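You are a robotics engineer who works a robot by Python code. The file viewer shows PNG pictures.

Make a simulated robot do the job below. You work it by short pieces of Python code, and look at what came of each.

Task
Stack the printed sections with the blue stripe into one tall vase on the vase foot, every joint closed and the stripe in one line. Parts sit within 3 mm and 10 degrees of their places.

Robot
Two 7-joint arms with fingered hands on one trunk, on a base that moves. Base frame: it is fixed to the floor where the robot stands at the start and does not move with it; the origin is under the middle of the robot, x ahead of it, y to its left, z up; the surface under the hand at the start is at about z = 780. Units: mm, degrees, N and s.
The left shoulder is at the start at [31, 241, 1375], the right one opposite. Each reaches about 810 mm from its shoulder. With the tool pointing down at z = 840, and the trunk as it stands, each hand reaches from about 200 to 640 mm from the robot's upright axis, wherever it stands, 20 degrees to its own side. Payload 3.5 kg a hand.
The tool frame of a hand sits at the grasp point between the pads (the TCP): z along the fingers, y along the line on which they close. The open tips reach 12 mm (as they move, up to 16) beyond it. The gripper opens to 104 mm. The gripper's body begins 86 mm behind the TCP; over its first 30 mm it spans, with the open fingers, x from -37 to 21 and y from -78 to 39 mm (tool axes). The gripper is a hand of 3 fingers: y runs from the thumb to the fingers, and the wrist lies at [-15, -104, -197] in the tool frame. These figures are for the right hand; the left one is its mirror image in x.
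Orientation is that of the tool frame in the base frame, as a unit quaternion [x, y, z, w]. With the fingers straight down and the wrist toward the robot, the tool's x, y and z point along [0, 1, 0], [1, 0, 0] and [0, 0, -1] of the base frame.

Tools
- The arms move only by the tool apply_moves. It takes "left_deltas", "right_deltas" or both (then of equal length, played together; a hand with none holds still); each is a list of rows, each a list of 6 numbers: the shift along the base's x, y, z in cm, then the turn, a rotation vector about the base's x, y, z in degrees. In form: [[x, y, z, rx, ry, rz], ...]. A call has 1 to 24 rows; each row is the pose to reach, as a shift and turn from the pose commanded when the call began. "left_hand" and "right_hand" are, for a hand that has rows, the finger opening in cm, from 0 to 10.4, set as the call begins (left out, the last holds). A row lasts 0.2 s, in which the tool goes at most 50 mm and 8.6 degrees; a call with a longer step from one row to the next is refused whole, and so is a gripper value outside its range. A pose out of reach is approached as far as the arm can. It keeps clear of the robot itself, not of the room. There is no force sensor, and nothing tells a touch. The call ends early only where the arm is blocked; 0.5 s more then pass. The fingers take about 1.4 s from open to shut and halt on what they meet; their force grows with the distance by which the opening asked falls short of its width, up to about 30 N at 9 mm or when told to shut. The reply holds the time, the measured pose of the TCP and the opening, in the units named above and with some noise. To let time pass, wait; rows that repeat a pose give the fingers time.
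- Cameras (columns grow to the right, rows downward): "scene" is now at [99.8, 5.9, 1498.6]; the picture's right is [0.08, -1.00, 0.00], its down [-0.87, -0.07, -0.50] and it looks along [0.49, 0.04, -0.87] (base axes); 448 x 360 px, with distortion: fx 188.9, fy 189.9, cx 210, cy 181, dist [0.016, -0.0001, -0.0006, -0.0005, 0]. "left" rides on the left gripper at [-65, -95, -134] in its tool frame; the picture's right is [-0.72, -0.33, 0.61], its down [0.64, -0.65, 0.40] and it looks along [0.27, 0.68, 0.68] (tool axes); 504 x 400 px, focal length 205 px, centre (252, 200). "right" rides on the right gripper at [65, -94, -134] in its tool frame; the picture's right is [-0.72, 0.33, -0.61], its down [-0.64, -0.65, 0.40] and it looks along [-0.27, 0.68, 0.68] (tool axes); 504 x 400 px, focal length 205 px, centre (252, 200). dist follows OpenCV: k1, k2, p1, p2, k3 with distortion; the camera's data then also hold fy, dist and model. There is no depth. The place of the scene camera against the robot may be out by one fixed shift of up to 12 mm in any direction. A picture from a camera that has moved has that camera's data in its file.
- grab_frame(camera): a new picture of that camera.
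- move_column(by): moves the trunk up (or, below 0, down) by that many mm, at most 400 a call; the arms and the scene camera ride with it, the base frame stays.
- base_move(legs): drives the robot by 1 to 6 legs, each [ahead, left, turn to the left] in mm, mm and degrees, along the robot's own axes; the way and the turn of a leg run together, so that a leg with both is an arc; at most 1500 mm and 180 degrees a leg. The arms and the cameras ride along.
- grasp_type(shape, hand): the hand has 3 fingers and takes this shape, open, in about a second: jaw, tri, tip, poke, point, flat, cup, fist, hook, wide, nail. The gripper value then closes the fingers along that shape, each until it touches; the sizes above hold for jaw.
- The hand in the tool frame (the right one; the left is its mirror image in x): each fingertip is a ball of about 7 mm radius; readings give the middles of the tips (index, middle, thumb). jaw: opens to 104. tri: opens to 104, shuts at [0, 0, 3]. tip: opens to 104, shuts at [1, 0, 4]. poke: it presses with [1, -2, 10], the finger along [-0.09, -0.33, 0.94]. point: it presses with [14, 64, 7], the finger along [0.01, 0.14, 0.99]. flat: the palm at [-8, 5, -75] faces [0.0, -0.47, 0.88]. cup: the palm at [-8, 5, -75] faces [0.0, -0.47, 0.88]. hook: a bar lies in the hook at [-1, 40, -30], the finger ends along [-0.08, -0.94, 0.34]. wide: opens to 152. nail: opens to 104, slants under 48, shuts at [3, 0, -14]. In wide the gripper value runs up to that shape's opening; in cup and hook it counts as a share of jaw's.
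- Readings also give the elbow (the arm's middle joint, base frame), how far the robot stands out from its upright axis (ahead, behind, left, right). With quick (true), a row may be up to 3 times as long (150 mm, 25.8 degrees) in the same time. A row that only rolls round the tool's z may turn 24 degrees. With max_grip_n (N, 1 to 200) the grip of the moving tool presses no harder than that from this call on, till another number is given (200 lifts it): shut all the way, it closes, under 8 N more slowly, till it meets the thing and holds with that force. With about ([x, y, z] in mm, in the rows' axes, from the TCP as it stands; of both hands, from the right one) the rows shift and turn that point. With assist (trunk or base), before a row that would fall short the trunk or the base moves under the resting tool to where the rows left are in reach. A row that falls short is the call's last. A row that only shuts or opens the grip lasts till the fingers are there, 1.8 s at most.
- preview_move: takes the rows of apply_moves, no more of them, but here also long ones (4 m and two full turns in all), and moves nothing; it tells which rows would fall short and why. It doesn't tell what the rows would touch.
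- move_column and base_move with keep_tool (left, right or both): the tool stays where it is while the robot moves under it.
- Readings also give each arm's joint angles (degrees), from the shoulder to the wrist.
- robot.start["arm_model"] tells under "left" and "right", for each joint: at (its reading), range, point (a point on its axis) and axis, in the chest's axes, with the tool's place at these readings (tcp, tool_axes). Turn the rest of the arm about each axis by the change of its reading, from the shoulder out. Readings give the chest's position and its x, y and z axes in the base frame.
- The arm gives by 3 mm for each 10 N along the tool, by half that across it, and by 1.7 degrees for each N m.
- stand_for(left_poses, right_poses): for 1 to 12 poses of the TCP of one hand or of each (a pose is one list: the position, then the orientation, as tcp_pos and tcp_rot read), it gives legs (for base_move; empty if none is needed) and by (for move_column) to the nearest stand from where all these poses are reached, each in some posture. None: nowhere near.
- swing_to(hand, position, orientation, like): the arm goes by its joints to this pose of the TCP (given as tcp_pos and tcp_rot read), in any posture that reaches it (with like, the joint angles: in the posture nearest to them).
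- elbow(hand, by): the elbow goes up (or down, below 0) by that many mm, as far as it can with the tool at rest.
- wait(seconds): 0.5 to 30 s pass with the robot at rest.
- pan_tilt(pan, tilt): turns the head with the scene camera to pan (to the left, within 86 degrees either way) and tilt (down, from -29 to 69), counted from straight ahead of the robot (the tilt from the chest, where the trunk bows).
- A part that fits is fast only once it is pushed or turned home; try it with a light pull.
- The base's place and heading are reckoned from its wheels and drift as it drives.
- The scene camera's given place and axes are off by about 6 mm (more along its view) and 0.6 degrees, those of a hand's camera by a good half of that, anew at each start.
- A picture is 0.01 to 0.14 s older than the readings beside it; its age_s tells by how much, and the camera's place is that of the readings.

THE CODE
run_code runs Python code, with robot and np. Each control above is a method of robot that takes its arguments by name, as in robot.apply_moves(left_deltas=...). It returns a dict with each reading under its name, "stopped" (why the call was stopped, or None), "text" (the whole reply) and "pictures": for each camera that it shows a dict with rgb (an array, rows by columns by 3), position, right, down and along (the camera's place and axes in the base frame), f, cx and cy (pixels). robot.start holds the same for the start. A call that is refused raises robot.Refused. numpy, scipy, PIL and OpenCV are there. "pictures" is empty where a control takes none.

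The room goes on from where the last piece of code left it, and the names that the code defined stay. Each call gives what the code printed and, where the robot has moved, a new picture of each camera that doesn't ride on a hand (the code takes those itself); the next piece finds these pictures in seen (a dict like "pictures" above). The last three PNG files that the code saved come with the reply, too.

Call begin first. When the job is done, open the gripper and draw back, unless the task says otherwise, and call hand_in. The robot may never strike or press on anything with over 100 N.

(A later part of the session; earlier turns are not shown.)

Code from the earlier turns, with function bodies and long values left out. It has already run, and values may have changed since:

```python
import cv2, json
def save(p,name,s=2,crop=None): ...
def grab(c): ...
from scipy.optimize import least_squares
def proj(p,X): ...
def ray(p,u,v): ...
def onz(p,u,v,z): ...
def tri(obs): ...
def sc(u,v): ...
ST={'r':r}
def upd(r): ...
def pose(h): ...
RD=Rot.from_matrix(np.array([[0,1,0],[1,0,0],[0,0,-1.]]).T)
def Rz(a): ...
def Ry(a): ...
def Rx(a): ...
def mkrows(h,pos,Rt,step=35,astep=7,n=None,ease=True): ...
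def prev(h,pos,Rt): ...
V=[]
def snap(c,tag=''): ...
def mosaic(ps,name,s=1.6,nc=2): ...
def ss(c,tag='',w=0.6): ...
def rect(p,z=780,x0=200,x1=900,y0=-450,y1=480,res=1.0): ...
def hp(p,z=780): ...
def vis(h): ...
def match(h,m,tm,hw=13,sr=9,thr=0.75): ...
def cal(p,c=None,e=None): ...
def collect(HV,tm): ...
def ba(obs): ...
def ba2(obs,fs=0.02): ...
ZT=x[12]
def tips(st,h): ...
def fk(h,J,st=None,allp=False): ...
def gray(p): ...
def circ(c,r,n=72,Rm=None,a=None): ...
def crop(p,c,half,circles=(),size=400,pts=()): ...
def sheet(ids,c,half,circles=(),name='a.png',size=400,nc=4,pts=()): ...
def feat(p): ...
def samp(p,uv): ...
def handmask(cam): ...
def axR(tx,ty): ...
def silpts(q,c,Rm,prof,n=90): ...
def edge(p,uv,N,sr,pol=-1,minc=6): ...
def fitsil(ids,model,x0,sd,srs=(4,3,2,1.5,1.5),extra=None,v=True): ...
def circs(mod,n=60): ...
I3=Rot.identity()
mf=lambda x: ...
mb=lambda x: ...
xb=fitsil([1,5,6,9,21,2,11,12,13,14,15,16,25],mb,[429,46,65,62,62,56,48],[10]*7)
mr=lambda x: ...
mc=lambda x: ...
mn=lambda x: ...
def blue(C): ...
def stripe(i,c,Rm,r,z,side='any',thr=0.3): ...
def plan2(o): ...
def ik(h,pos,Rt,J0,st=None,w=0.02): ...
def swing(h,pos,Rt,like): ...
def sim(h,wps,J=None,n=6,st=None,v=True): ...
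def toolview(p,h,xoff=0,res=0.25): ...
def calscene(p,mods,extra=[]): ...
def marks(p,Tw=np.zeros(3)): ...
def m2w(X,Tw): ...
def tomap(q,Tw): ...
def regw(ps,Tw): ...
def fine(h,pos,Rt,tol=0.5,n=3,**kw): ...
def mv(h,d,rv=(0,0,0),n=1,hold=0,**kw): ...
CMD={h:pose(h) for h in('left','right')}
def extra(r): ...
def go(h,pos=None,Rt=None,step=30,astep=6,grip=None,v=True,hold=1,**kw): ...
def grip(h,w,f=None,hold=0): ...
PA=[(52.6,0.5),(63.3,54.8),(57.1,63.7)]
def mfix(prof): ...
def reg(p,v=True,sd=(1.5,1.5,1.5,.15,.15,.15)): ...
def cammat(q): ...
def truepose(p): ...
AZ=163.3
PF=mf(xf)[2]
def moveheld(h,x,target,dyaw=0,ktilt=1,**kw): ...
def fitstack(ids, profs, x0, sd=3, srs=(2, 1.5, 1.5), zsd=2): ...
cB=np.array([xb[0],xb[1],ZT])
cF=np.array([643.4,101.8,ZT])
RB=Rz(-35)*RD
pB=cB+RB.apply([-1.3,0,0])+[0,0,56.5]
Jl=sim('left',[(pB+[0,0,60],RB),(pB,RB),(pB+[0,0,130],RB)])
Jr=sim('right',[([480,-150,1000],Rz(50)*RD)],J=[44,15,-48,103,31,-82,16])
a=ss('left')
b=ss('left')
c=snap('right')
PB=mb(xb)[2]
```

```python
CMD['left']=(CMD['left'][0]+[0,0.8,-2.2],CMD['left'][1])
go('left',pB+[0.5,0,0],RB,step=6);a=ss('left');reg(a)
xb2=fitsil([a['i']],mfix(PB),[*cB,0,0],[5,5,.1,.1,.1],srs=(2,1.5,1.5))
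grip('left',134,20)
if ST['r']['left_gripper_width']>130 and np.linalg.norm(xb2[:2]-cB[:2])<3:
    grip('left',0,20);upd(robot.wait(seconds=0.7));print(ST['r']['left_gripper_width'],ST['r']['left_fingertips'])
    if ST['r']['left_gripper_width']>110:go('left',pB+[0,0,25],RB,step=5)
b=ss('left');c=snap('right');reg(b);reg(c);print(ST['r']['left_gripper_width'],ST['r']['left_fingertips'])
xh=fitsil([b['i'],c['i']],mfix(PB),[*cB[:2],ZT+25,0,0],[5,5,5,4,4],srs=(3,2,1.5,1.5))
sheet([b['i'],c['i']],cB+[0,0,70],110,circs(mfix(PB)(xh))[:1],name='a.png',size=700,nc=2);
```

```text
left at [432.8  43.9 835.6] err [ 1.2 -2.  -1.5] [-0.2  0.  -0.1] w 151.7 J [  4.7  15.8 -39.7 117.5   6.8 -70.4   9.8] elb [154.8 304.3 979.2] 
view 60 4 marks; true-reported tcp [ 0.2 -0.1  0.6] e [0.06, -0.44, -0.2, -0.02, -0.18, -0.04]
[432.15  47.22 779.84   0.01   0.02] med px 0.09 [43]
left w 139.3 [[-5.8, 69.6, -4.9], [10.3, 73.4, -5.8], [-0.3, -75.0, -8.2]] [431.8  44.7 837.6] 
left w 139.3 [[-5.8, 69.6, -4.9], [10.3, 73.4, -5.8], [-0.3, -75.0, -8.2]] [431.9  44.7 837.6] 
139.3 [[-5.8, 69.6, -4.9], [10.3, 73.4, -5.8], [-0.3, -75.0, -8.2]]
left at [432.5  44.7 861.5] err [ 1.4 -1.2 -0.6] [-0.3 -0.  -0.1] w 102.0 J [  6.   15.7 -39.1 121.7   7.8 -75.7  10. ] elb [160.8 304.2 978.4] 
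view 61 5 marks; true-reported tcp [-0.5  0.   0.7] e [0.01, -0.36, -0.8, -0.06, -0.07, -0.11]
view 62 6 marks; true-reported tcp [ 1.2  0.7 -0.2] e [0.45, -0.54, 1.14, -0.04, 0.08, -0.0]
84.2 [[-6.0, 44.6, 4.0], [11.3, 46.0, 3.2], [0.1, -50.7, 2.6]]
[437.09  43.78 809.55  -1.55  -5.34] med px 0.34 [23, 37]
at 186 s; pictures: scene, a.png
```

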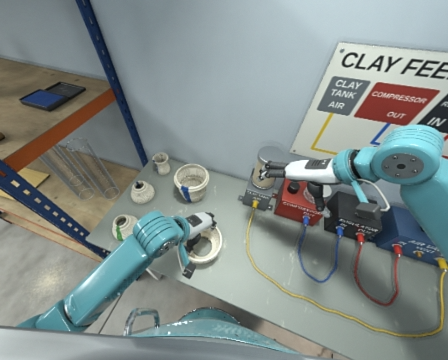

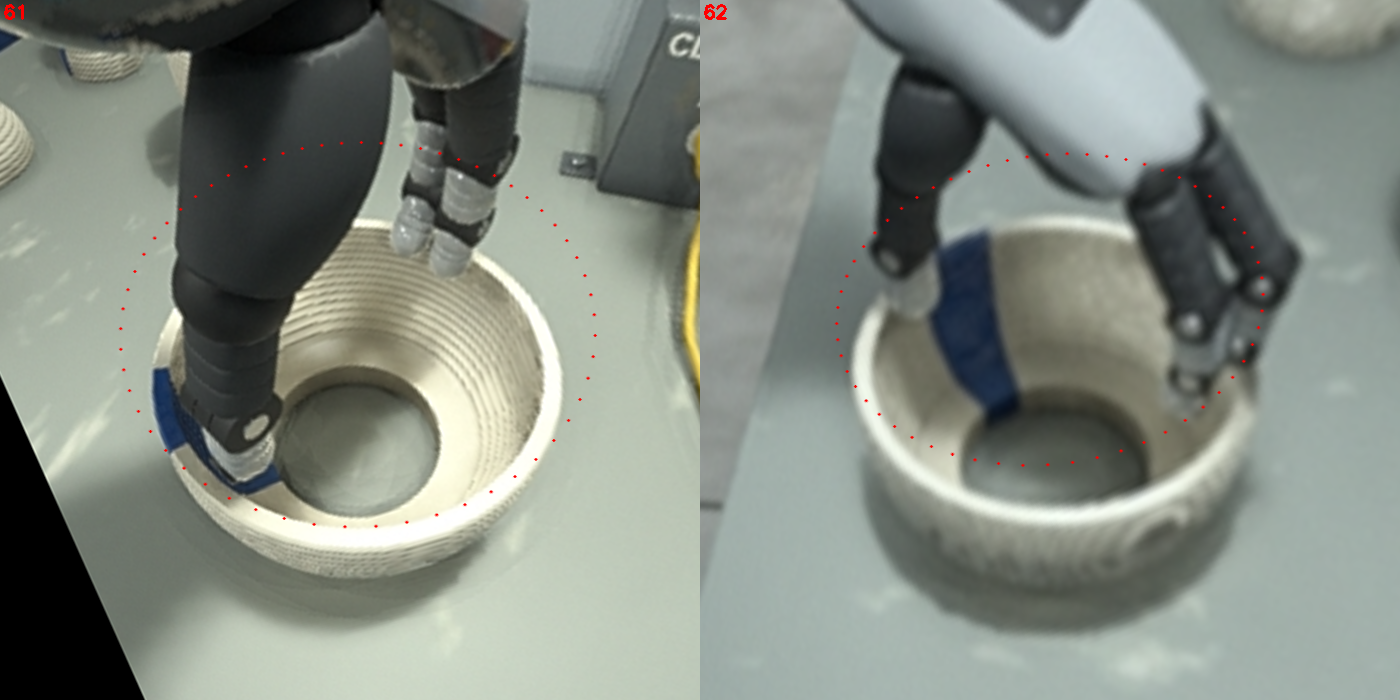

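```python
go('left',pB+[0,0,65],RB,step=15)
grip('left',152);grip('left',136)
a=ss('left');c=snap('right');reg(a);reg(c)
xb2=fitsil([a['i'],c['i']],mfix(PB),[*cB,0,0],[5,5,.1,.1,.1],srs=(4,2,1.5,1.5))
print([stripe(i,xb2[:3],I3,60.5,69) for i in (a['i'],c['i'])])
sheet([a['i'],c['i']],cB+[0,0,70],130,circs(mfix(PB)(xb2))[:1],name='a.png',size=700,nc=2);
```

```text
left at [432.8  45.7 901.2] err [ 1.7 -0.2 -0.9] [-0.3 -0.  -0.1] w 0.2 J [  8.8  14.5 -38.4 127.5   9.1 -84.4  10.5] elb [179.3 297.5 984. ] 
left w 152.4 [[-5.7, 82.1, -14.4], [10.8, 83.2, -12.4], [0.0, -83.4, -14.2]] [432.8  45.5 901.1] 
left w 136.2 [[-5.8, 74.3, -8.0], [11.0, 74.9, -5.9], [0.4, -75.3, -7.9]] [432.8  45.6 901.1] 
view 63 5 marks; true-reported tcp [ 0.4 -0.3 -1. ] e [0.53, 0.1, 1.03, 0.01, -0.04, 0.0]
view 64 7 marks; true-reported tcp [1.2 0.5 0.1] e [0.7, -0.47, 0.93, -0.05, 0.08, 0.03]
[433.24  45.74 781.08   0.41   0.54] med px 0.18 [56, 61]
[(np.float64(123.8), 6.0), None]
at 193 s; pictures: scene, a.png
```

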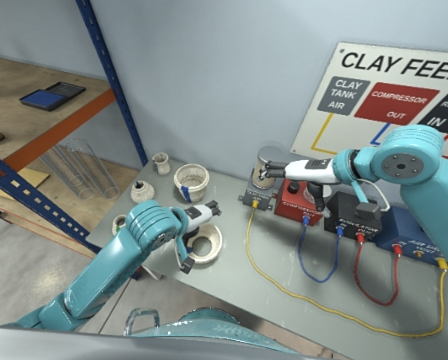

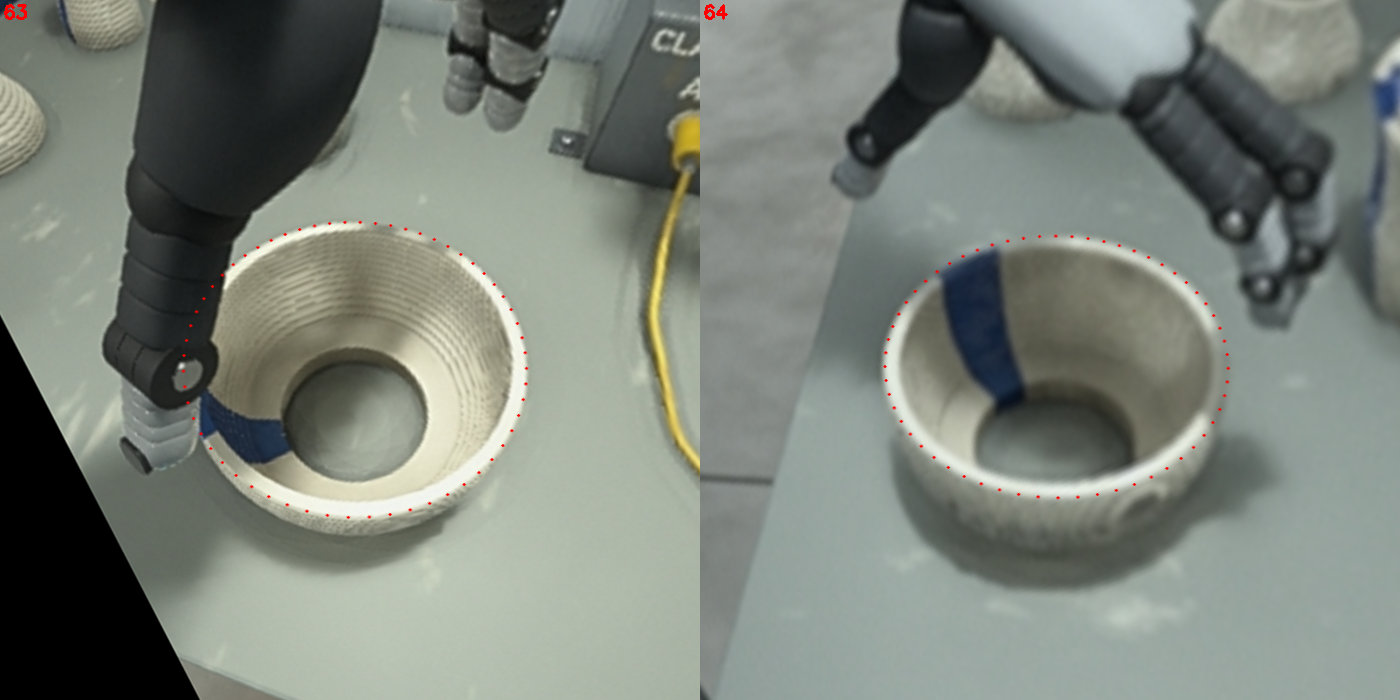

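```python
go('right',[520,-120,930],Rz(60)*Ry(-15)*RD)
c=ss('right');reg(c)
i1=toolview(c,'left',0)
grip('left',127);d=ss('right');d['e']=c['e']
i2=toolview(d,'left',0)
mosaic([i1[300:],i2[300:]],'a.png',1.2,1);save(d,'b.png',2)
```

```text
right at [ 517.9 -122.1  929.5] err [-2.1 -2.1 -0.5] [-0.1  0.4 -0.1] w 151.3 J [ 19.8  35.5 -26.8 112.2  62.5 -59.3 -27.3] elb [ 224.5 -404.4 1036.3] 
view 65 8 marks; true-reported tcp [0.3 0.  0.1] e [0.18, -0.27, 0.21, -0.08, 0.03, -0.05]
left w 127.7 [[-6.4, 69.4, -4.1], [10.4, 70.1, -3.3], [-0.2, -68.6, -4.6]] [432.8  45.5 901.1]
at 197 s; pictures: scene, a.png, b.png
```

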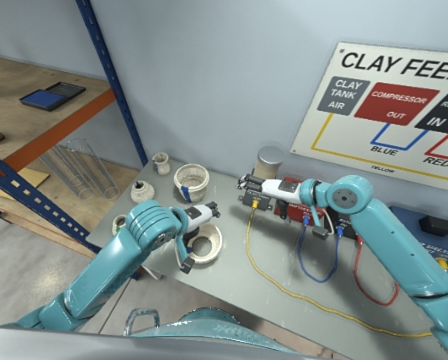

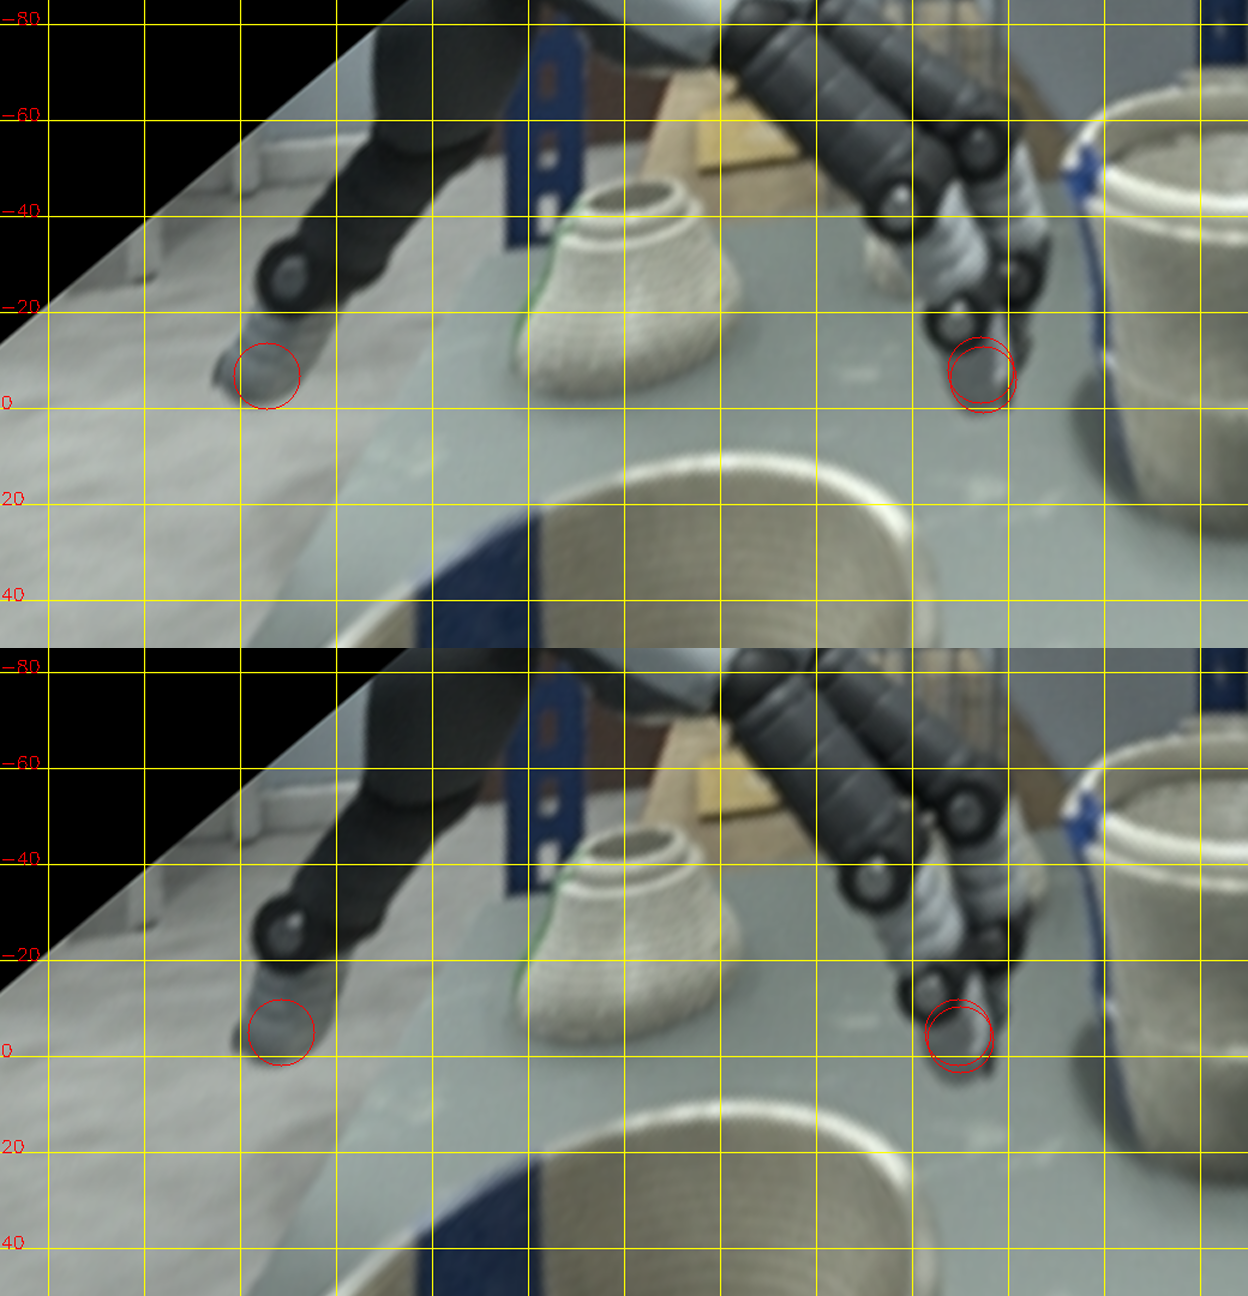

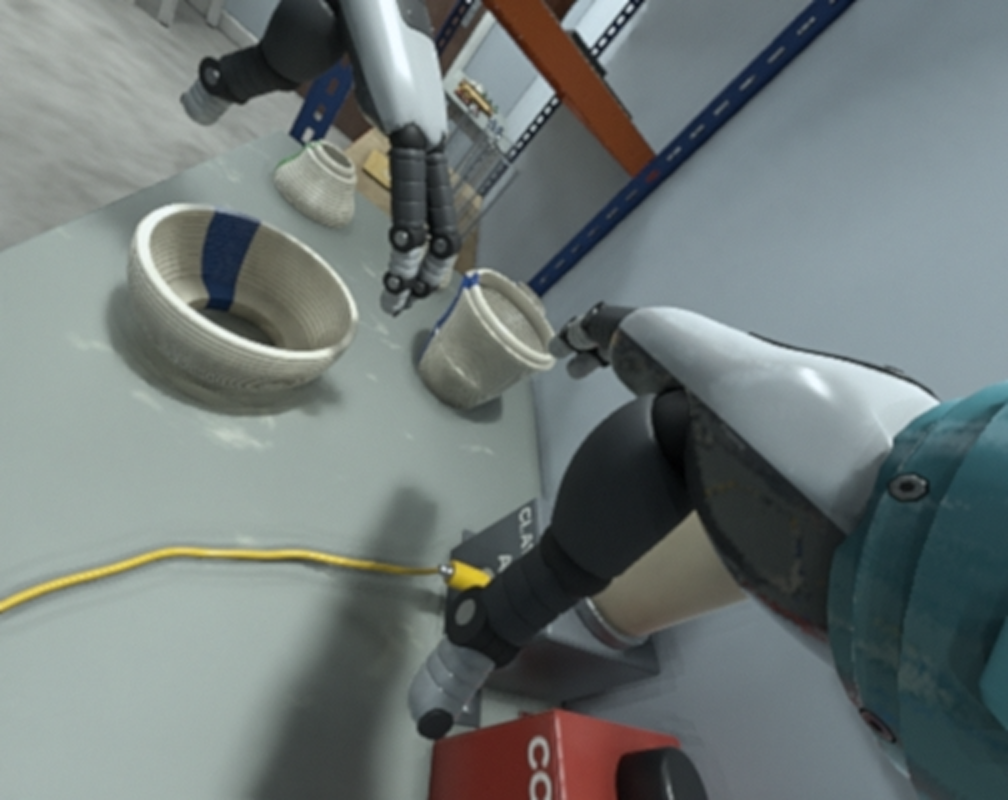

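```python
RB=Rz(-75)*RD
cB=np.array([433.2,45.9,ZT])
pB=cB+RB.apply([-1.3,0,0])+[0,0,60]
Jl=sim('left',[(pB+[0,0,60],RB),(pB,RB),(pB+[0,0,140],RB),([470,50,1050],Rx(-90)*RB)])
go('right',[530,-130,960],Rz(70)*Ry(-10)*RD)
go('left',pB+[0,0,60],RB,grip=142)
go('left',pB+[0,0,15],RB,step=10)
a=ss('left');c=snap('right');dl=reg(a);reg(c)
xb2=fitsil([a['i'],c['i']],mfix(PB),[*cB,0,0],[5,5,.5,.1,.1],srs=(2,1.5,1.5))
print([stripe(i,xb2[:3],I3,60.5,69) for i in (a['i'],c['i'])])
t,Rr=truepose(a);print('bowl rim centre in tool',Rr.inv().apply(xb2[:3]+[0,0,69.2]-t),ST['r']['left_fingertips'])
sheet([a['i'],c['i']],cB+[0,0,70],130,circs(mfix(PB)(xb2))[:1],name='a.png',size=700,nc=2);
```

```text
left [431.9  45.6 900.6] err 0.0 minj6 80 [ 21.4  22.9 -39.2 117.8  46.3 -79.8 -23.5] elb [ 236.5  342.5 1008.4] wr [ 419.5  150.4 1097.8]
left [431.9  45.6 840.6] err 0.0 minj6 70 [ 17.5  22.7 -41.1 109.2  44.3 -70.4 -30.2] elb [ 217.5  340.7 1001.1] wr [ 419.6  150.4 1037.8]
left [431.9  45.6 980.6] err 0.0 minj6 74 [ 29.6  21.2 -36.2 125.7  51.6 -92.3 -14.5] elb [ 275.4  334.7 1024.1] wr [ 419.5  150.4 1177.8]
left [ 470.   50. 1050.] err 0.0 minj6 71 [  8.1  -1.9   3.3  86.2 123.7 -83.7 -76.4] elb [179.6 233.4 975.4] wr [457.6 247.2 945.1]
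right at [ 530.6 -130.6  962.9] err [ 0.6 -0.6  2.9] [-0.3  0.2  0. ] w 151.3 J [ 31.8  36.  -29.6 107.2  72.  -70.7 -33.5] elb [ 269.1 -408.4 1060.9] 
left at [434.7  44.3 899.5] err [ 2.8 -1.3 -1.1] [ 0.1  0.  -0.2] w 141.5 J [ 22.4  23.6 -40.1 117.4  47.  -79.1 -23.1] elb [ 236.6  344.3 1011.5] 
left at [431.7  45.7 853.8] err [-0.2  0.1 -1.8] [ 0.   0.  -0.1] w 141.5 J [ 19.   24.  -41.6 111.6  45.4 -71.9 -27.9] elb [ 224.3  342.2 1005. ] 
view 67 1 marks; true-reported tcp [0.2 0.1 0.2] e [-0.23, 0.04, -0.08, -0.0, -0.01, 0.01]
view 68 7 marks; true-reported tcp [ 0.8 -0.1 -0.7] e [0.11, 0.64, 0.74, -0.03, 0.01, -0.05]
[433.98  45.77 780.46   0.03   0.01] med px 0.14 [41, 56]
[(np.float64(119.0), 16.5), None]
bowl rim centre in tool [1.9 0.2 4.3] [[-7.0, 78.3, -9.3], [10.7, 78.1, -9.5], [0.7, -79.2, -10.2]]
at 202 s; pictures: scene, a.png
```

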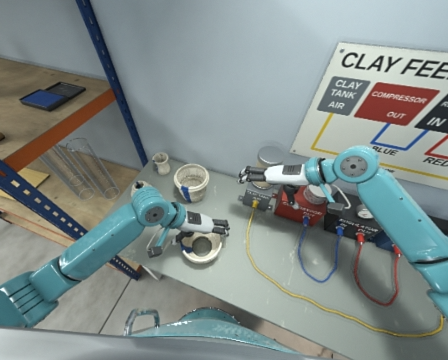

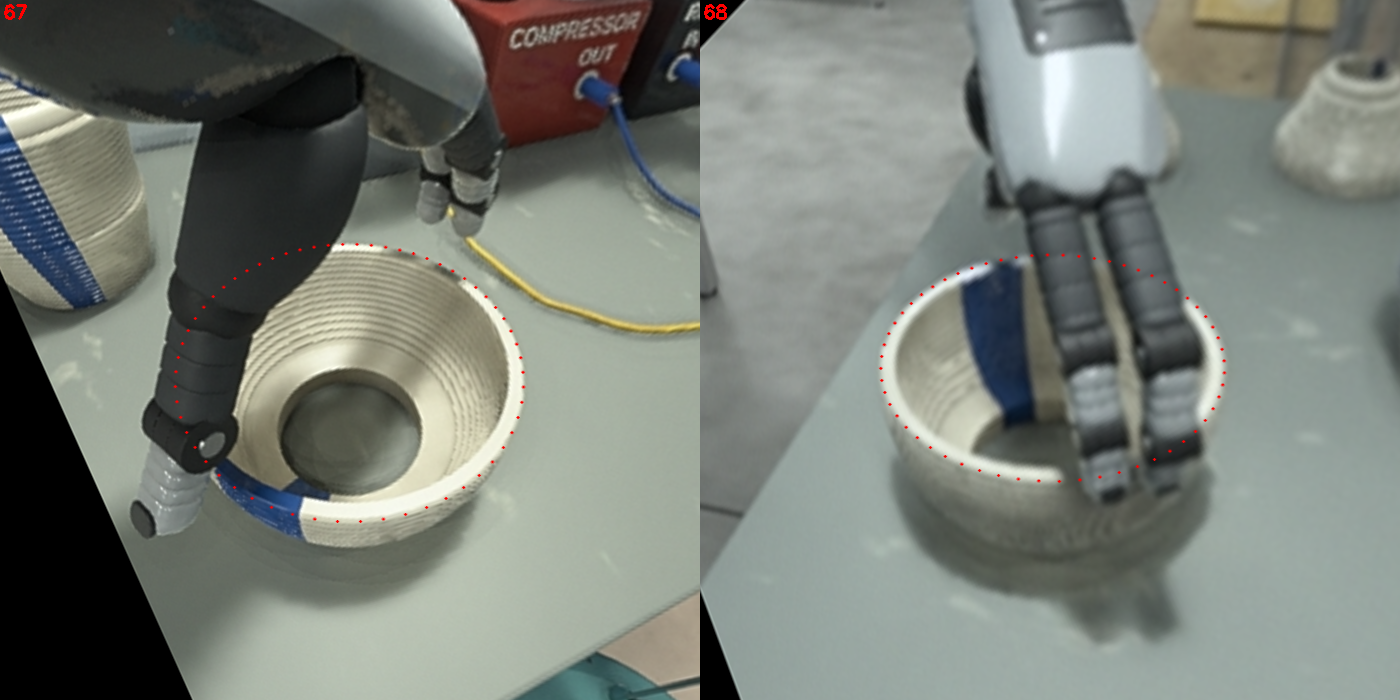

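```python
go('left',CMD['left'][0]+[0.4,0,-13],step=4);upd(robot.wait(seconds=0.5));print(pose('left')[0])
grip('left',0,20,hold=3)
for k in range(3):
    upd(robot.wait(seconds=0.6));print(ST['r']['left_gripper_width'],ST['r']['left_fingertips'],pose('left')[0])
a=snap('left');c=snap('right');c['e']=V[68]['e']
sheet([a['i'],c['i']],cB+[0,0,70],110,circs(mfix(PB)(xb2))[:1],name='a.png',size=700,nc=2);
```

```text
left at [433.4  45.  842.6] err [ 1.1 -0.6 -0. ] [ 0.   0.  -0.1] w 141.5 J [ 18.6  23.5 -42.2 109.3  45.  -69.9 -29.3] elb [ 221.3  343.6 1004. ] 
[433.3  45.  842.6]
left w 120.9 [[-6.3, 66.2, -0.5], [10.4, 66.4, 0.1], [-0.1, -71.0, -3.0]] [432.9  42.9 843.5] 
120.7 [[-6.3, 66.2, -0.5], [10.4, 66.4, 0.1], [-0.1, -71.0, -3.0]] [432.9  42.9 843.6]
120.7 [[-6.3, 66.2, -0.5], [10.4, 66.4, 0.1], [-0.1, -71.0, -3.0]] [432.9  42.9 843.6]
120.7 [[-6.3, 66.2, -0.5], [10.4, 66.4, 0.1], [-0.1, -71.0, -3.0]] [432.9  42.9 843.6]
at 207 s; pictures: scene, a.png
```

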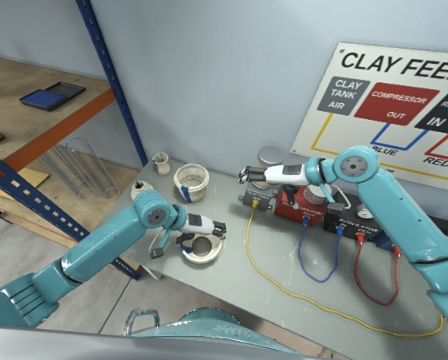

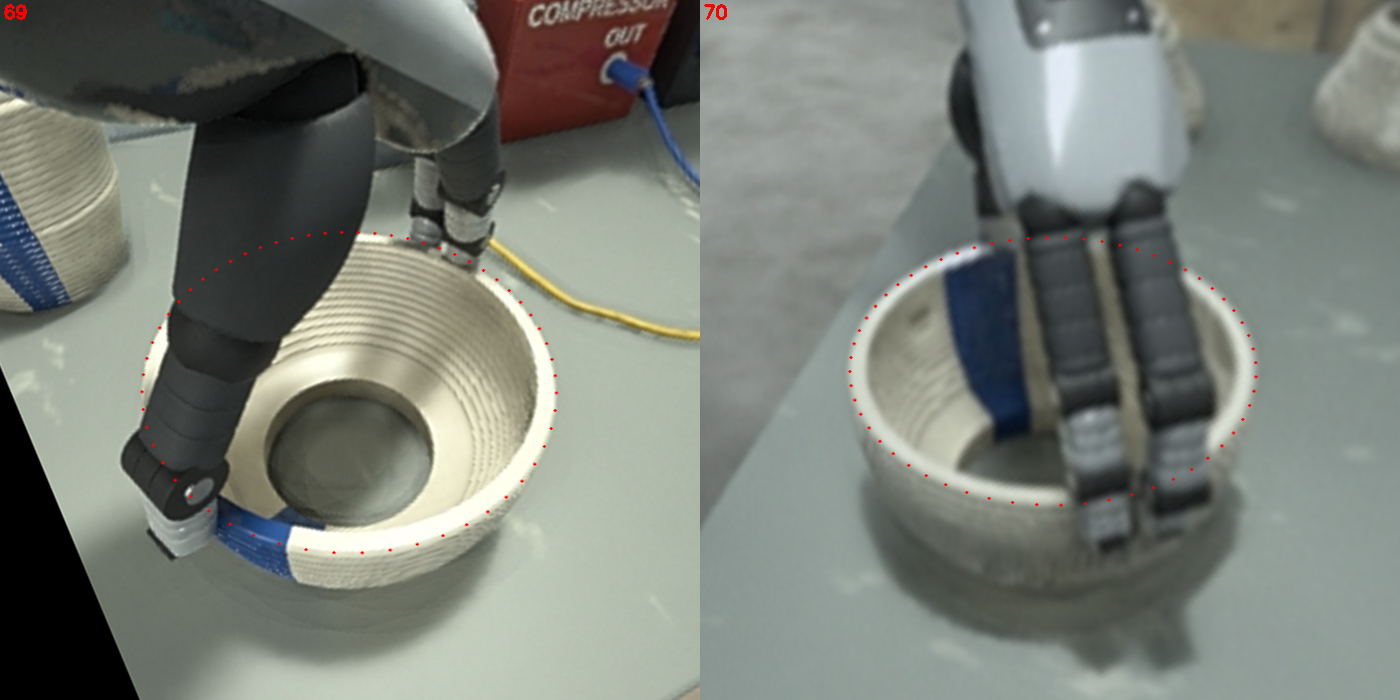

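```python
def inhand(p,prof,L0,R0,sd=(4,4,4,5,5),srs=(3,2,1.5,1.5),others=()):
    # pose of a held part in the tool frame of the hand that carries camera p
    t,Rr=truepose(p)
    mod=lambda x:(t+Rr.apply(x[:3]),Rr*axR(x[3],x[4])*R0,prof)
    return fitsil([p['i']]+list(others),mod,L0,sd,srs=srs),mod
FL=Rx(180)
go('left',CMD['left'][0]+[0,0,16],step=2)
a=ss('left');print(ST['r']['left_gripper_width'],ST['r']['left_fingertips'])
L0,mod=inhand(a,PB,[1.5,-2,63,0,0],FL)
i1=crop(a,mod(L0)[0]+[0,0,60],100,circs(mod(L0))[:1],600)[0]
if ST['r']['left_gripper_width']>112:
    go('left',CMD['left'][0]+[0,0,30],step=5)
    go('left',CMD['left'][0]+[5,15,15],Rx(-30)*RB,step=10,astep=3)
b=ss('left');print(ST['r']['left_gripper_width'],ST['r']['left_fingertips'])
L1,mod=inhand(b,PB,L0,FL)
mosaic([a,b],'a.png',1.6)
```

```text
left at [433.3  43.8 858.3] err [ 1.  -1.8 -0.3] [ 0.   0.  -0.1] w 119.8 J [ 19.6  23.7 -41.8 111.7  45.4 -72.3 -27.4] elb [ 228.5  344.7 1005.5] 
119.8 [[-7.9, 65.0, -0.7], [11.1, 65.3, 0.2], [-0.1, -71.0, -3.0]]
[ 2.86 -1.7  64.23  0.64  1.34] med px 0.11 [48]
left at [432.1  44.8 888.8] err [-0.2 -0.8  0.2] [ 0.   0.  -0.1] w 119.9 J [ 21.   23.2 -40.  116.1  46.  -77.8 -24.5] elb [ 233.7  344.8 1005.9] 
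left at [438.7  59.4 902.7] err [ 1.4 -1.2 -0.9] [ 0.1 -0.1 -0.1] w 119.9 J [  8.5  29.2 -24.5 108.   84.3 -58.4 -55.4] elb [ 179.8  377.3 1005.8] 
119.9 [[-5.9, 63.4, -1.1], [11.4, 65.2, 0.4], [0.3, -72.0, -4.1]]
[ 6.21 -1.74 65.22  4.61  5.4 ] med px 0.18 [37]
at 216 s; pictures: scene, a.png
```

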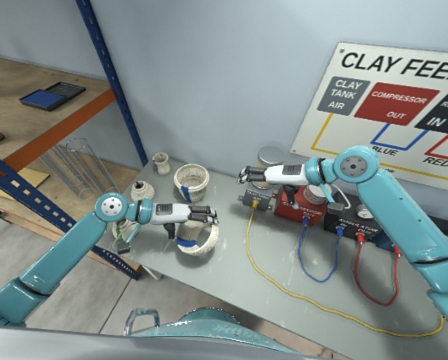

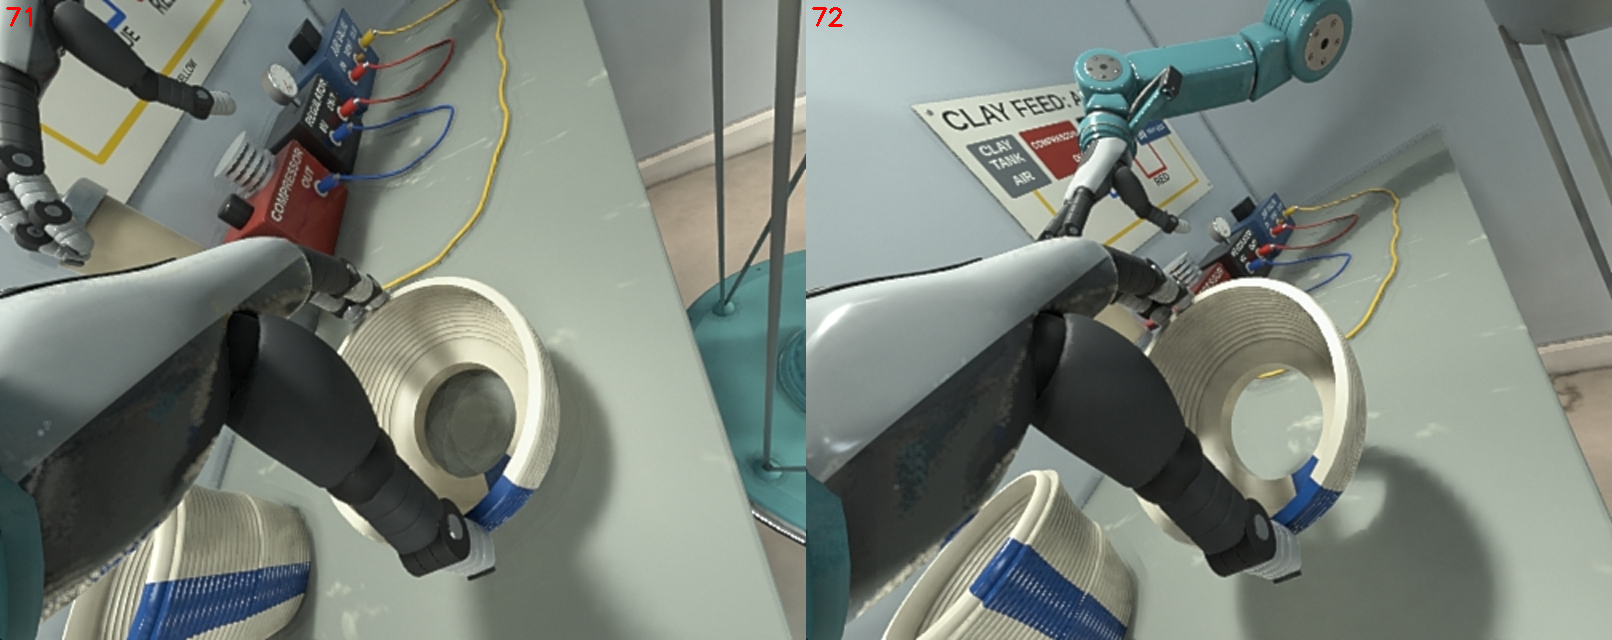

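```python
RH=Rx(90)*Rz(95)*RD
sim('right',[([480,-170,1050],Rx(40)*Rz(85)*RD),([455,-130,1060],RH),([455,0,1060],RH)])
print(prev('right',[480,-170,1050],Rx(40)*Rz(85)*RD))
go('right',[480,-170,1050],Rx(40)*Rz(85)*RD)
go('right',[455,-140,1060],RH)
go('left',[445,75,975],Rx(-60)*RB,step=12,astep=3)
b=ss('left');print(ST['r']['left_gripper_width'],ST['r']['left_fingertips'])
go('left',[455,85,1060],Rx(-90)*RB,step=12,astep=3)
c=ss('left');d=snap('right');s=snap('scene');print(ST['r']['left_gripper_width'],ST['r']['left_fingertips'])
mosaic([b,c,d,s],'a.png',1.6)
```

```text
right [ 480. -170. 1050.] err 0.0 minj6 70 [ 20.   38.7  -6.9 103.2 113.6 -79.  -61.8] elb [ 222.1 -425.1 1053.3] wr [ 485.9 -377.5 1133.5]
right [ 455. -130. 1060.] err 0.0 minj6 80 [ 12.7  13.    0.7  80.9 139.7 -95.6 -92.7] elb [ 201.7 -307.3  987.9] wr [ 479.1 -327.3  957.4]
right [ 455.    0. 1060.] err 0.0 minj6 85 [ 12.9   0.9  -9.2  83.1 129.1 -85.2 -98.4] elb [ 203.5 -239.3  980.4] wr [ 479.2 -197.3  957.4]
every row is in reach
right fingertips at the last pose, as now bent (base frame): [[480.0, -116.0, 1112.0], [497.0, -117.0, 1110.0], [471.0, -244.0, 1006.0]]
right at [ 478.7 -173.6 1052.6] err [-1.3 -3.6  2.6] [-0.1 -0.1 -0. ] w 151.3 J [ 20.   40.5  -8.  103.6 115.2 -77.5 -62.1] elb [ 222.6 -434.1 1059.8] 
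right at [ 454.4 -142.5 1058.8] err [-0.6 -2.5 -1.2] [-0.1  0.2  0.2] w 151.3 J [ 12.8  14.9   0.4  80.2 141.5 -96.  -92.8] elb [ 202.5 -318.2  988. ] 
left at [445.6  74.4 975.2] err [ 0.6 -0.6  0.2] [-0.1  0.   0.1] w 117.9 J [  4.1  22.3 -10.6  98.4 117.  -67.7 -75.7] elb [157.6 351.8 992.9] 
117.9 [[-5.6, 63.9, -1.6], [11.1, 63.3, 0.5], [0.3, -72.0, -4.1]]
left at [ 454.6   82.7 1060.7] err [-0.4 -2.3  0.7] [ 0.  -0.4 -0.3] w 117.9 J [  5.2  10.7  -3.6  91.1 136.9 -77.5 -79.4] elb [166.4 293.9 975.7] 
117.9 [[-5.6, 63.9, -1.6], [11.1, 63.3, 0.5], [0.3, -72.0, -4.1]]
at 228 s; pictures: scene, a.png
```

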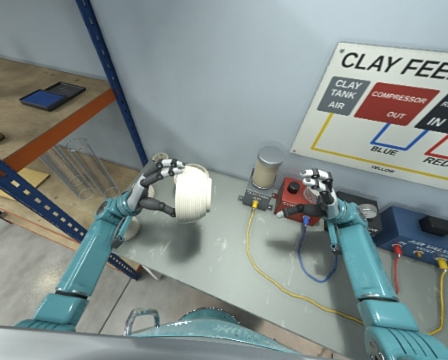

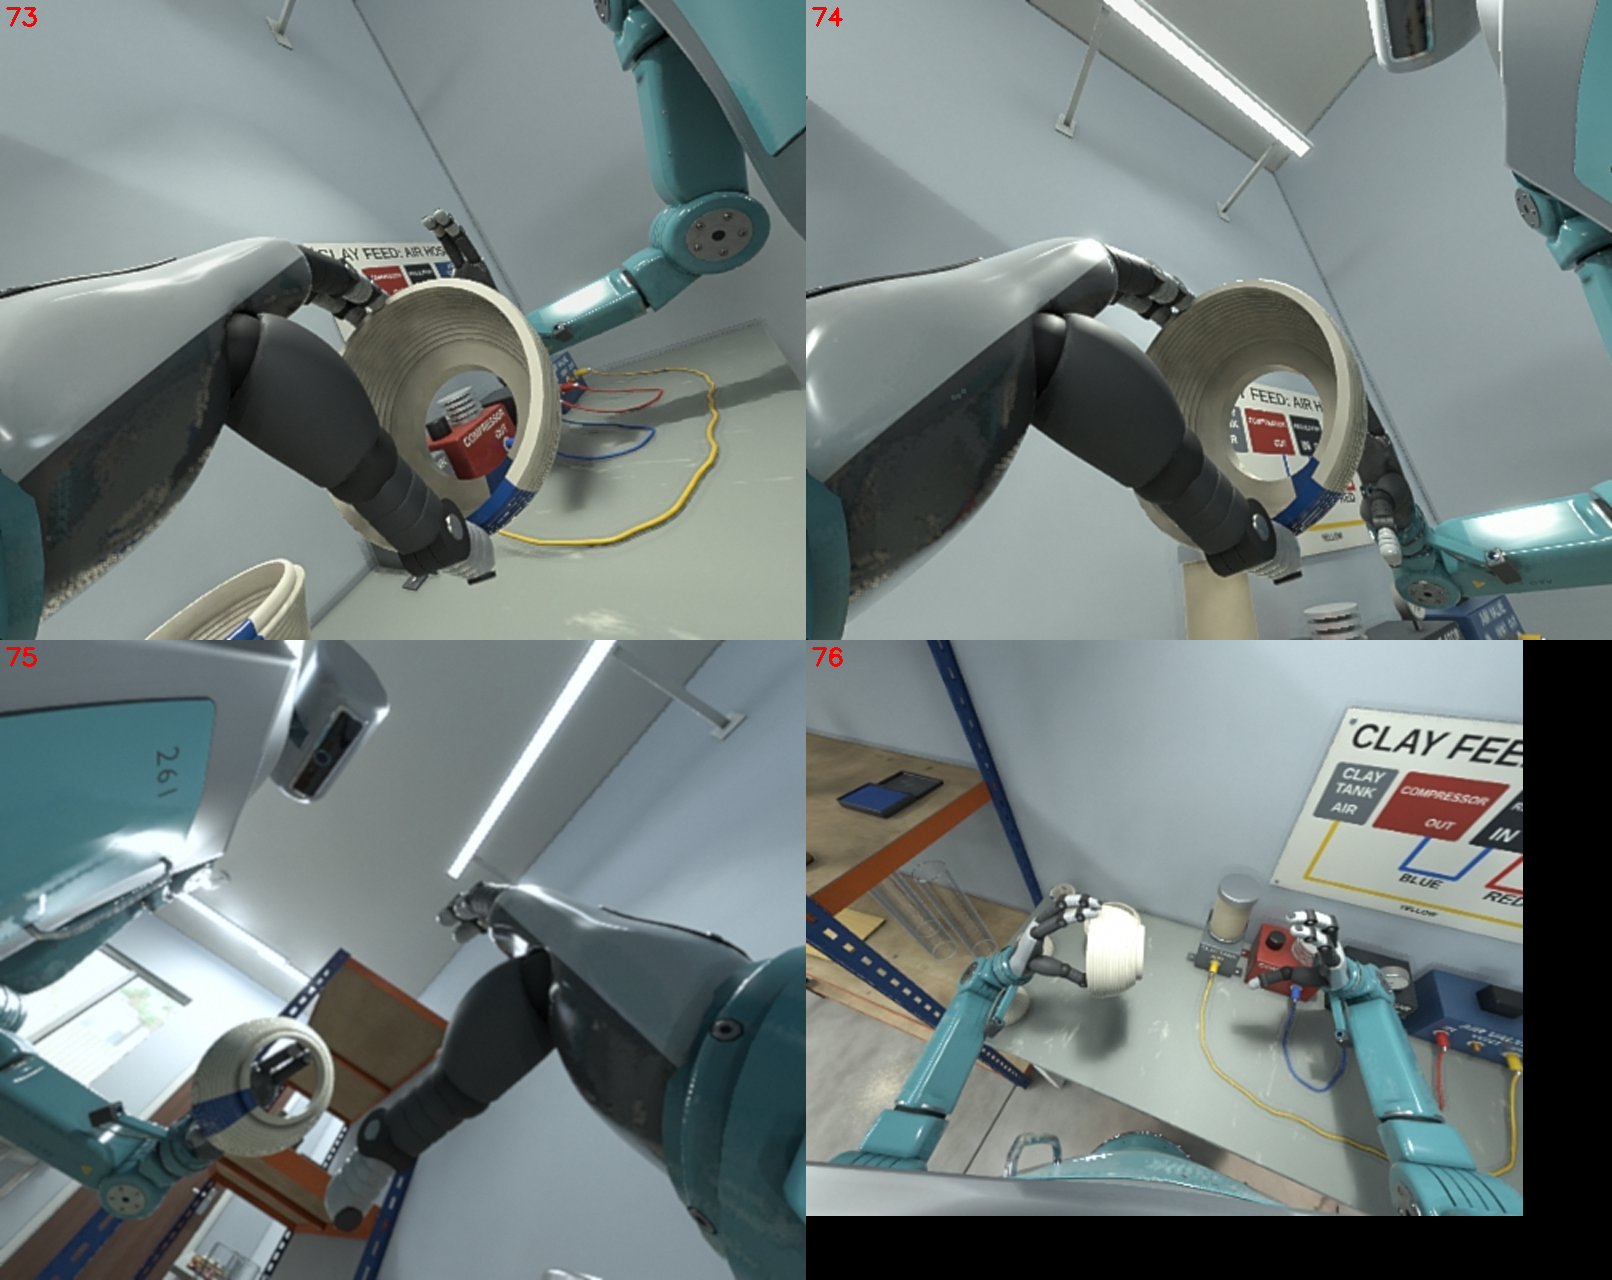

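```python
go('right',[455,-45,1060],RH,step=20)
d=ss('right');s=snap('scene');c=snap('left')
s['e']=V[49]['e']
t,Rr=truepose(c)
modB=lambda x:(t+Rr.apply(x[:3]),Rr*axR(x[3],x[4])*FL,PB)
cc=modB(L0)[0];print(cc)
i1=crop(s,cc+[0,30,0],100,[],750)[0];i2=crop(d,cc+[0,30,0],100,[],750)[0]
i3=crop(s,cc+[0,30,0],100,circs(modB(L0)),750)[0];i4=crop(d,cc+[0,30,0],100,circs(modB(L0)),750)[0]
mosaic([i1,i2,i3,i4],'a.png',1)
```

```text
right at [ 455.3  -45.3 1058.3] err [ 0.3 -0.3 -1.7] [-0.2  0.1 -0. ] w 151.3 J [ 12.6   6.1  -7.1  83.9 133.7 -87.3 -96.5] elb [ 201.7 -267.8  982. ] 
[ 456.7   18.5 1058.1]
at 231 s; pictures: scene, a.png
```

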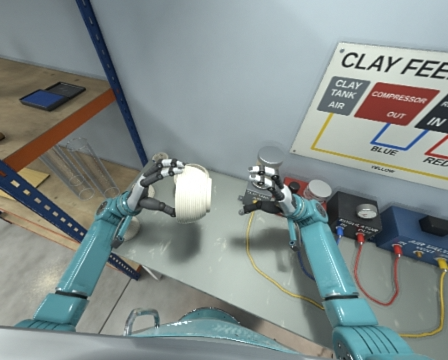

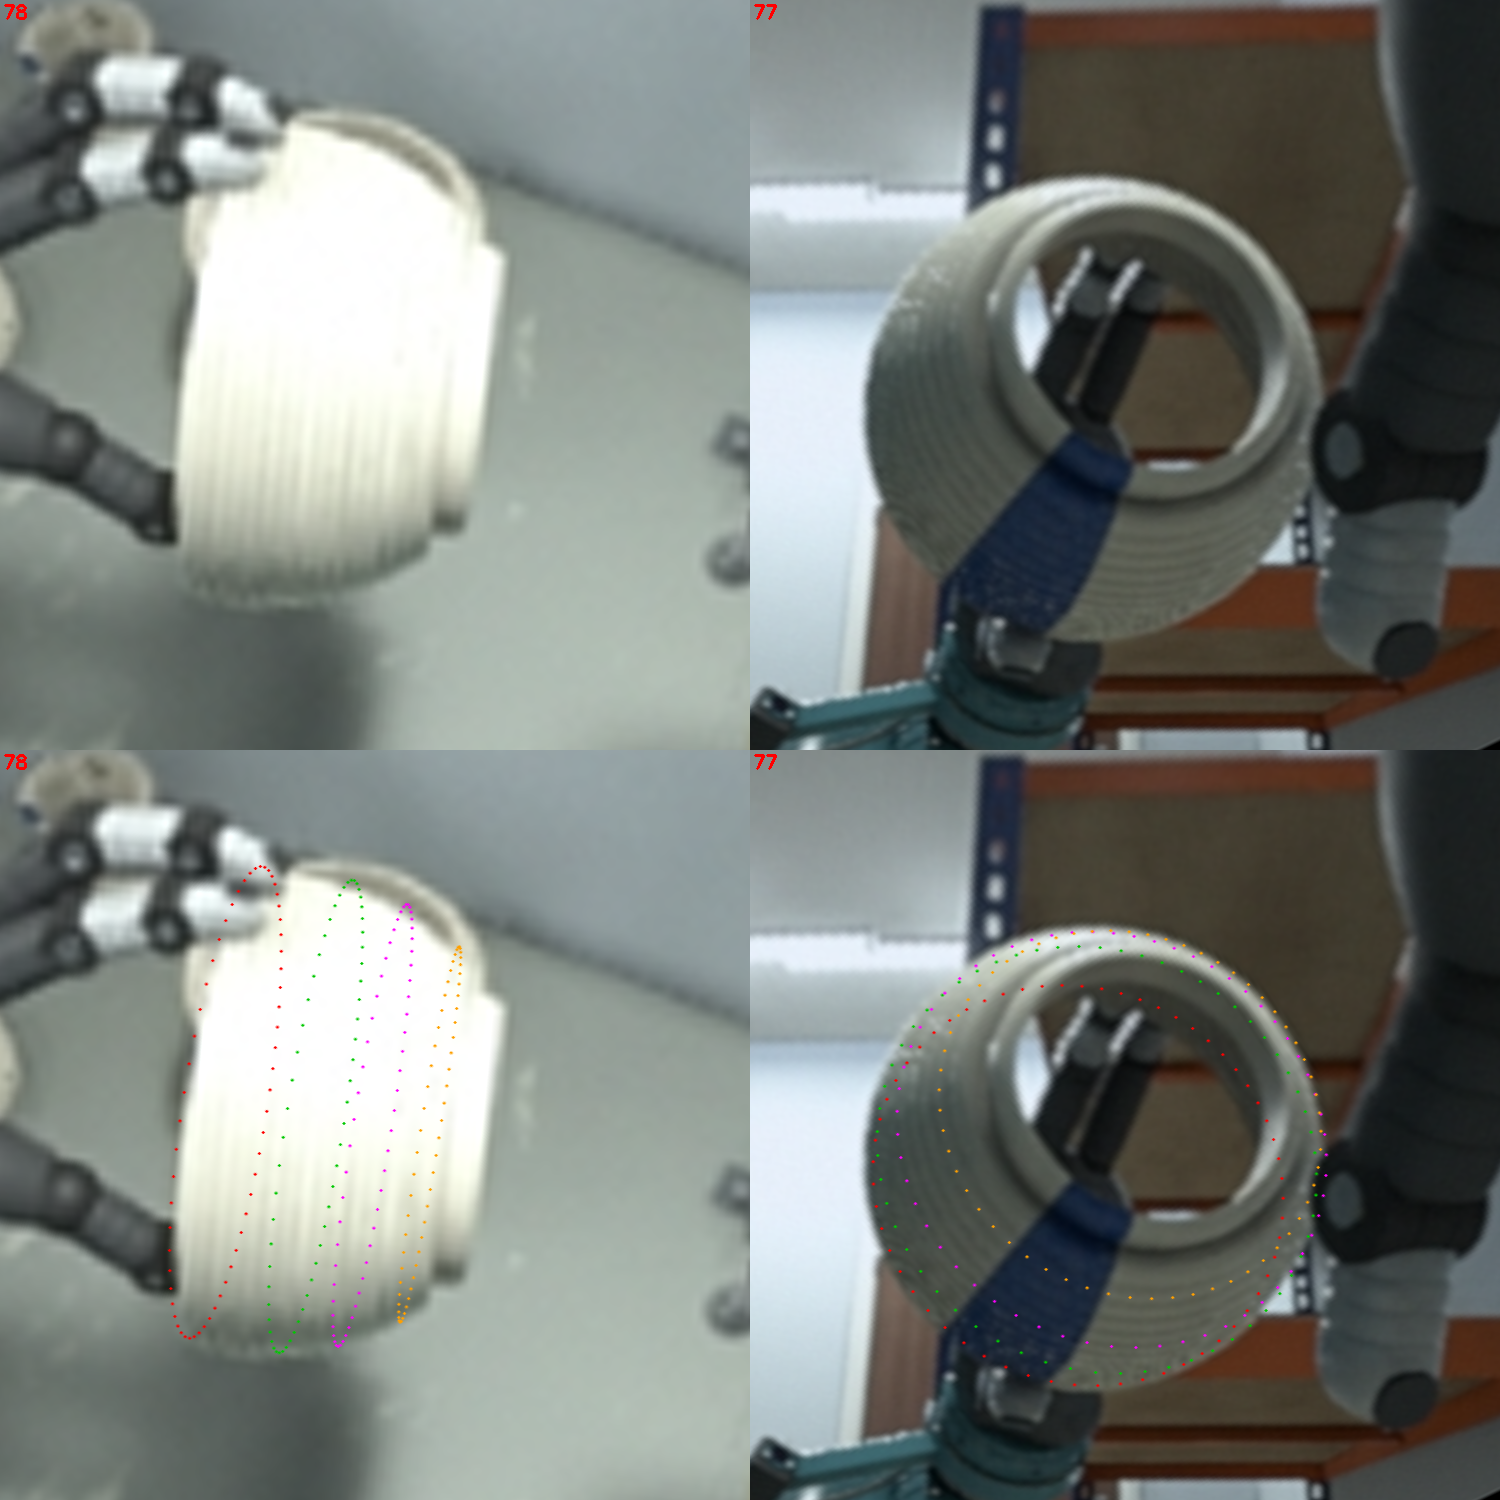

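```python
def edge2(p,uv,N,sr,minc=8):
    s_=np.arange(-sr-1,sr+1.01,0.25);I=samp(p,uv[:,None]+s_[None,:,None]*N[:,None])
    G=np.linalg.norm(I[:,4:]-I[:,:-4],axis=2);ss_=s_[2:-2]
    k=G.argmax(1);g=G.max(1);ok=(k>0)&(k<len(ss_)-1)&(g>minc)
    w=np.clip(G-0.6*g[:,None],0,None)*(np.abs(ss_[None]-ss_[k][:,None])<=1.25)
    e=uv+((w*ss_).sum(1)/(w.sum(1)+1e-9))[:,None]*N;H_,W_=p['rgb'].shape[:2]
    ok&=(e[:,0]>2)&(e[:,0]<W_-3)&(e[:,1]>2)&(e[:,1]<H_-3)
    ei=np.clip(e.astype(int),0,[W_-1,H_-1])
    if not p.get('nomask'):ok&=~handmask(p['cam'])[ei[:,1],ei[:,0]]
    return e,ok
edge1=edge
PB2=[(63.3,68.5),(63.5,56),(63.2,48),(62,40),(59,30),(55.5,22),(50,15),(44.5,10),(37.5,0.7)]
t,Rr=truepose(c)
modB=lambda x:(t+Rr.apply(x[:3]),Rr*axR(x[3],x[4])*FL,PB2)
edge=edge2
LB=fitsil([c['i'],d['i'],75,s['i']],modB,L0,[3,3,3,2,2],srs=(2.5,2,1.5,1.5))
cb,Rb_,_=modB(LB);ax=Rb_.apply([0,0,1]);print(cb,np.round(ax,3))
tr,Rr_=truepose(d);print('in right tool: h=40 centre',Rr_.inv().apply(cb+40*ax-tr),np.round(Rr_.inv().apply(ax),3))
mosaic([crop(p,cb+[0,30,0],100,circs(modB(LB)),520)[0] for p in (c,d,s)],'a.png',1,3)
edge=edge1
```

```text
[ 2.4  -3.78 64.32  0.33  2.02] med px 0.34 [33, 77, 91, 94]
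[ 455.7   18.4 1056.2] [-0.  1.  0.]
in right tool: h=40 centre [  0.5  -0.9 103.9] [0. 0. 1.]
at 231 s; pictures: a.png
```

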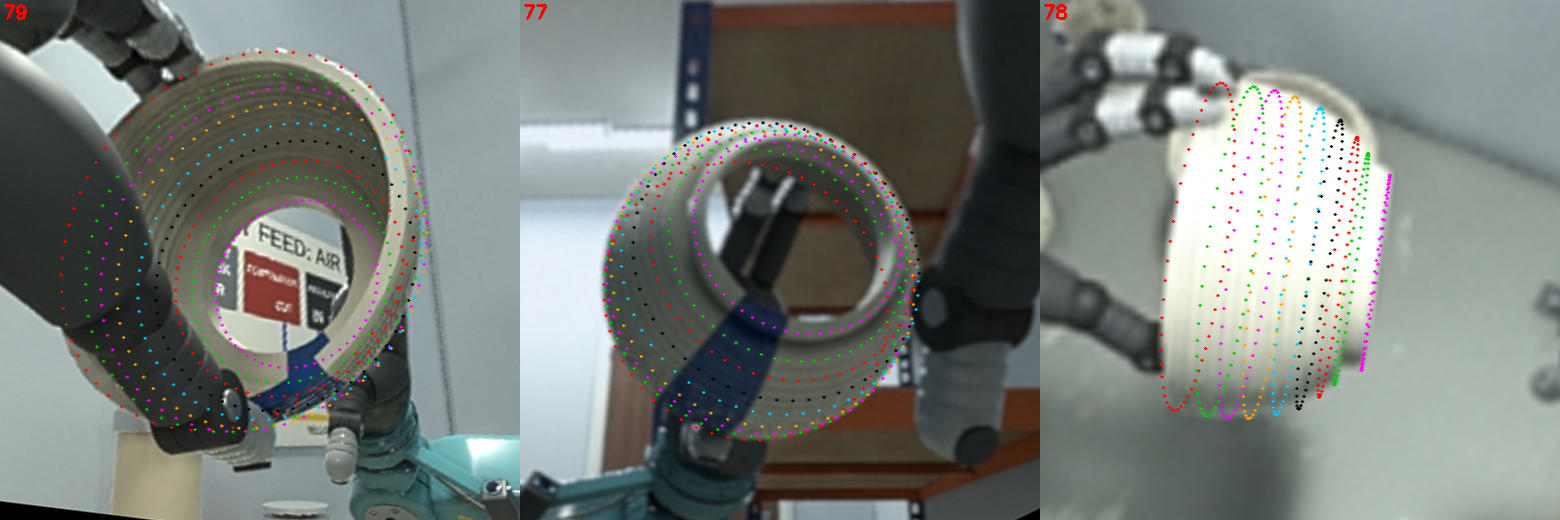

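```python
pR=CMD['right'][0]+RH.apply([1.8,-0.9,106.5])
go('right',pR-RH.apply([0,0,35]),RH,step=12)
d=ss('right');s=snap('scene');s['e']=V[49]['e'];c=snap('left')
t,Rr=truepose(c)
edge=edge2
LB2=fitsil([c['i'],d['i']],modB,LB,[3,3,3,1,1],srs=(2.5,2,1.5,1.5));edge=edge1
cb,Rb_,_=modB(LB2);ax=Rb_.apply([0,0,1])
tr,Rr_=truepose(d);hc=Rr_.inv().apply(cb+40*ax-tr);print('in right tool: h=40 centre',hc)
mosaic([crop(p,cb+[0,10,0],110,circs(modB(LB2))[-1:],700)[0] for p in (d,s)],'a.png',1,2)
```

```text
right at [ 452.6   27.6 1058.8] err [-0.7  1.1 -0.1] [-0.3  0.4  0.2] w 151.3 J [  13.7    2.   -15.9   82.7  131.5  -80.  -102.2] elb [ 209.5 -240.7  980.1] 
[ 2.79 -0.98 64.72 -1.88  2.24] med px 0.23 [39, 60]
in right tool: h=40 centre [-2.4 -1.2 30.3]
at 233 s; pictures: scene, a.png
```

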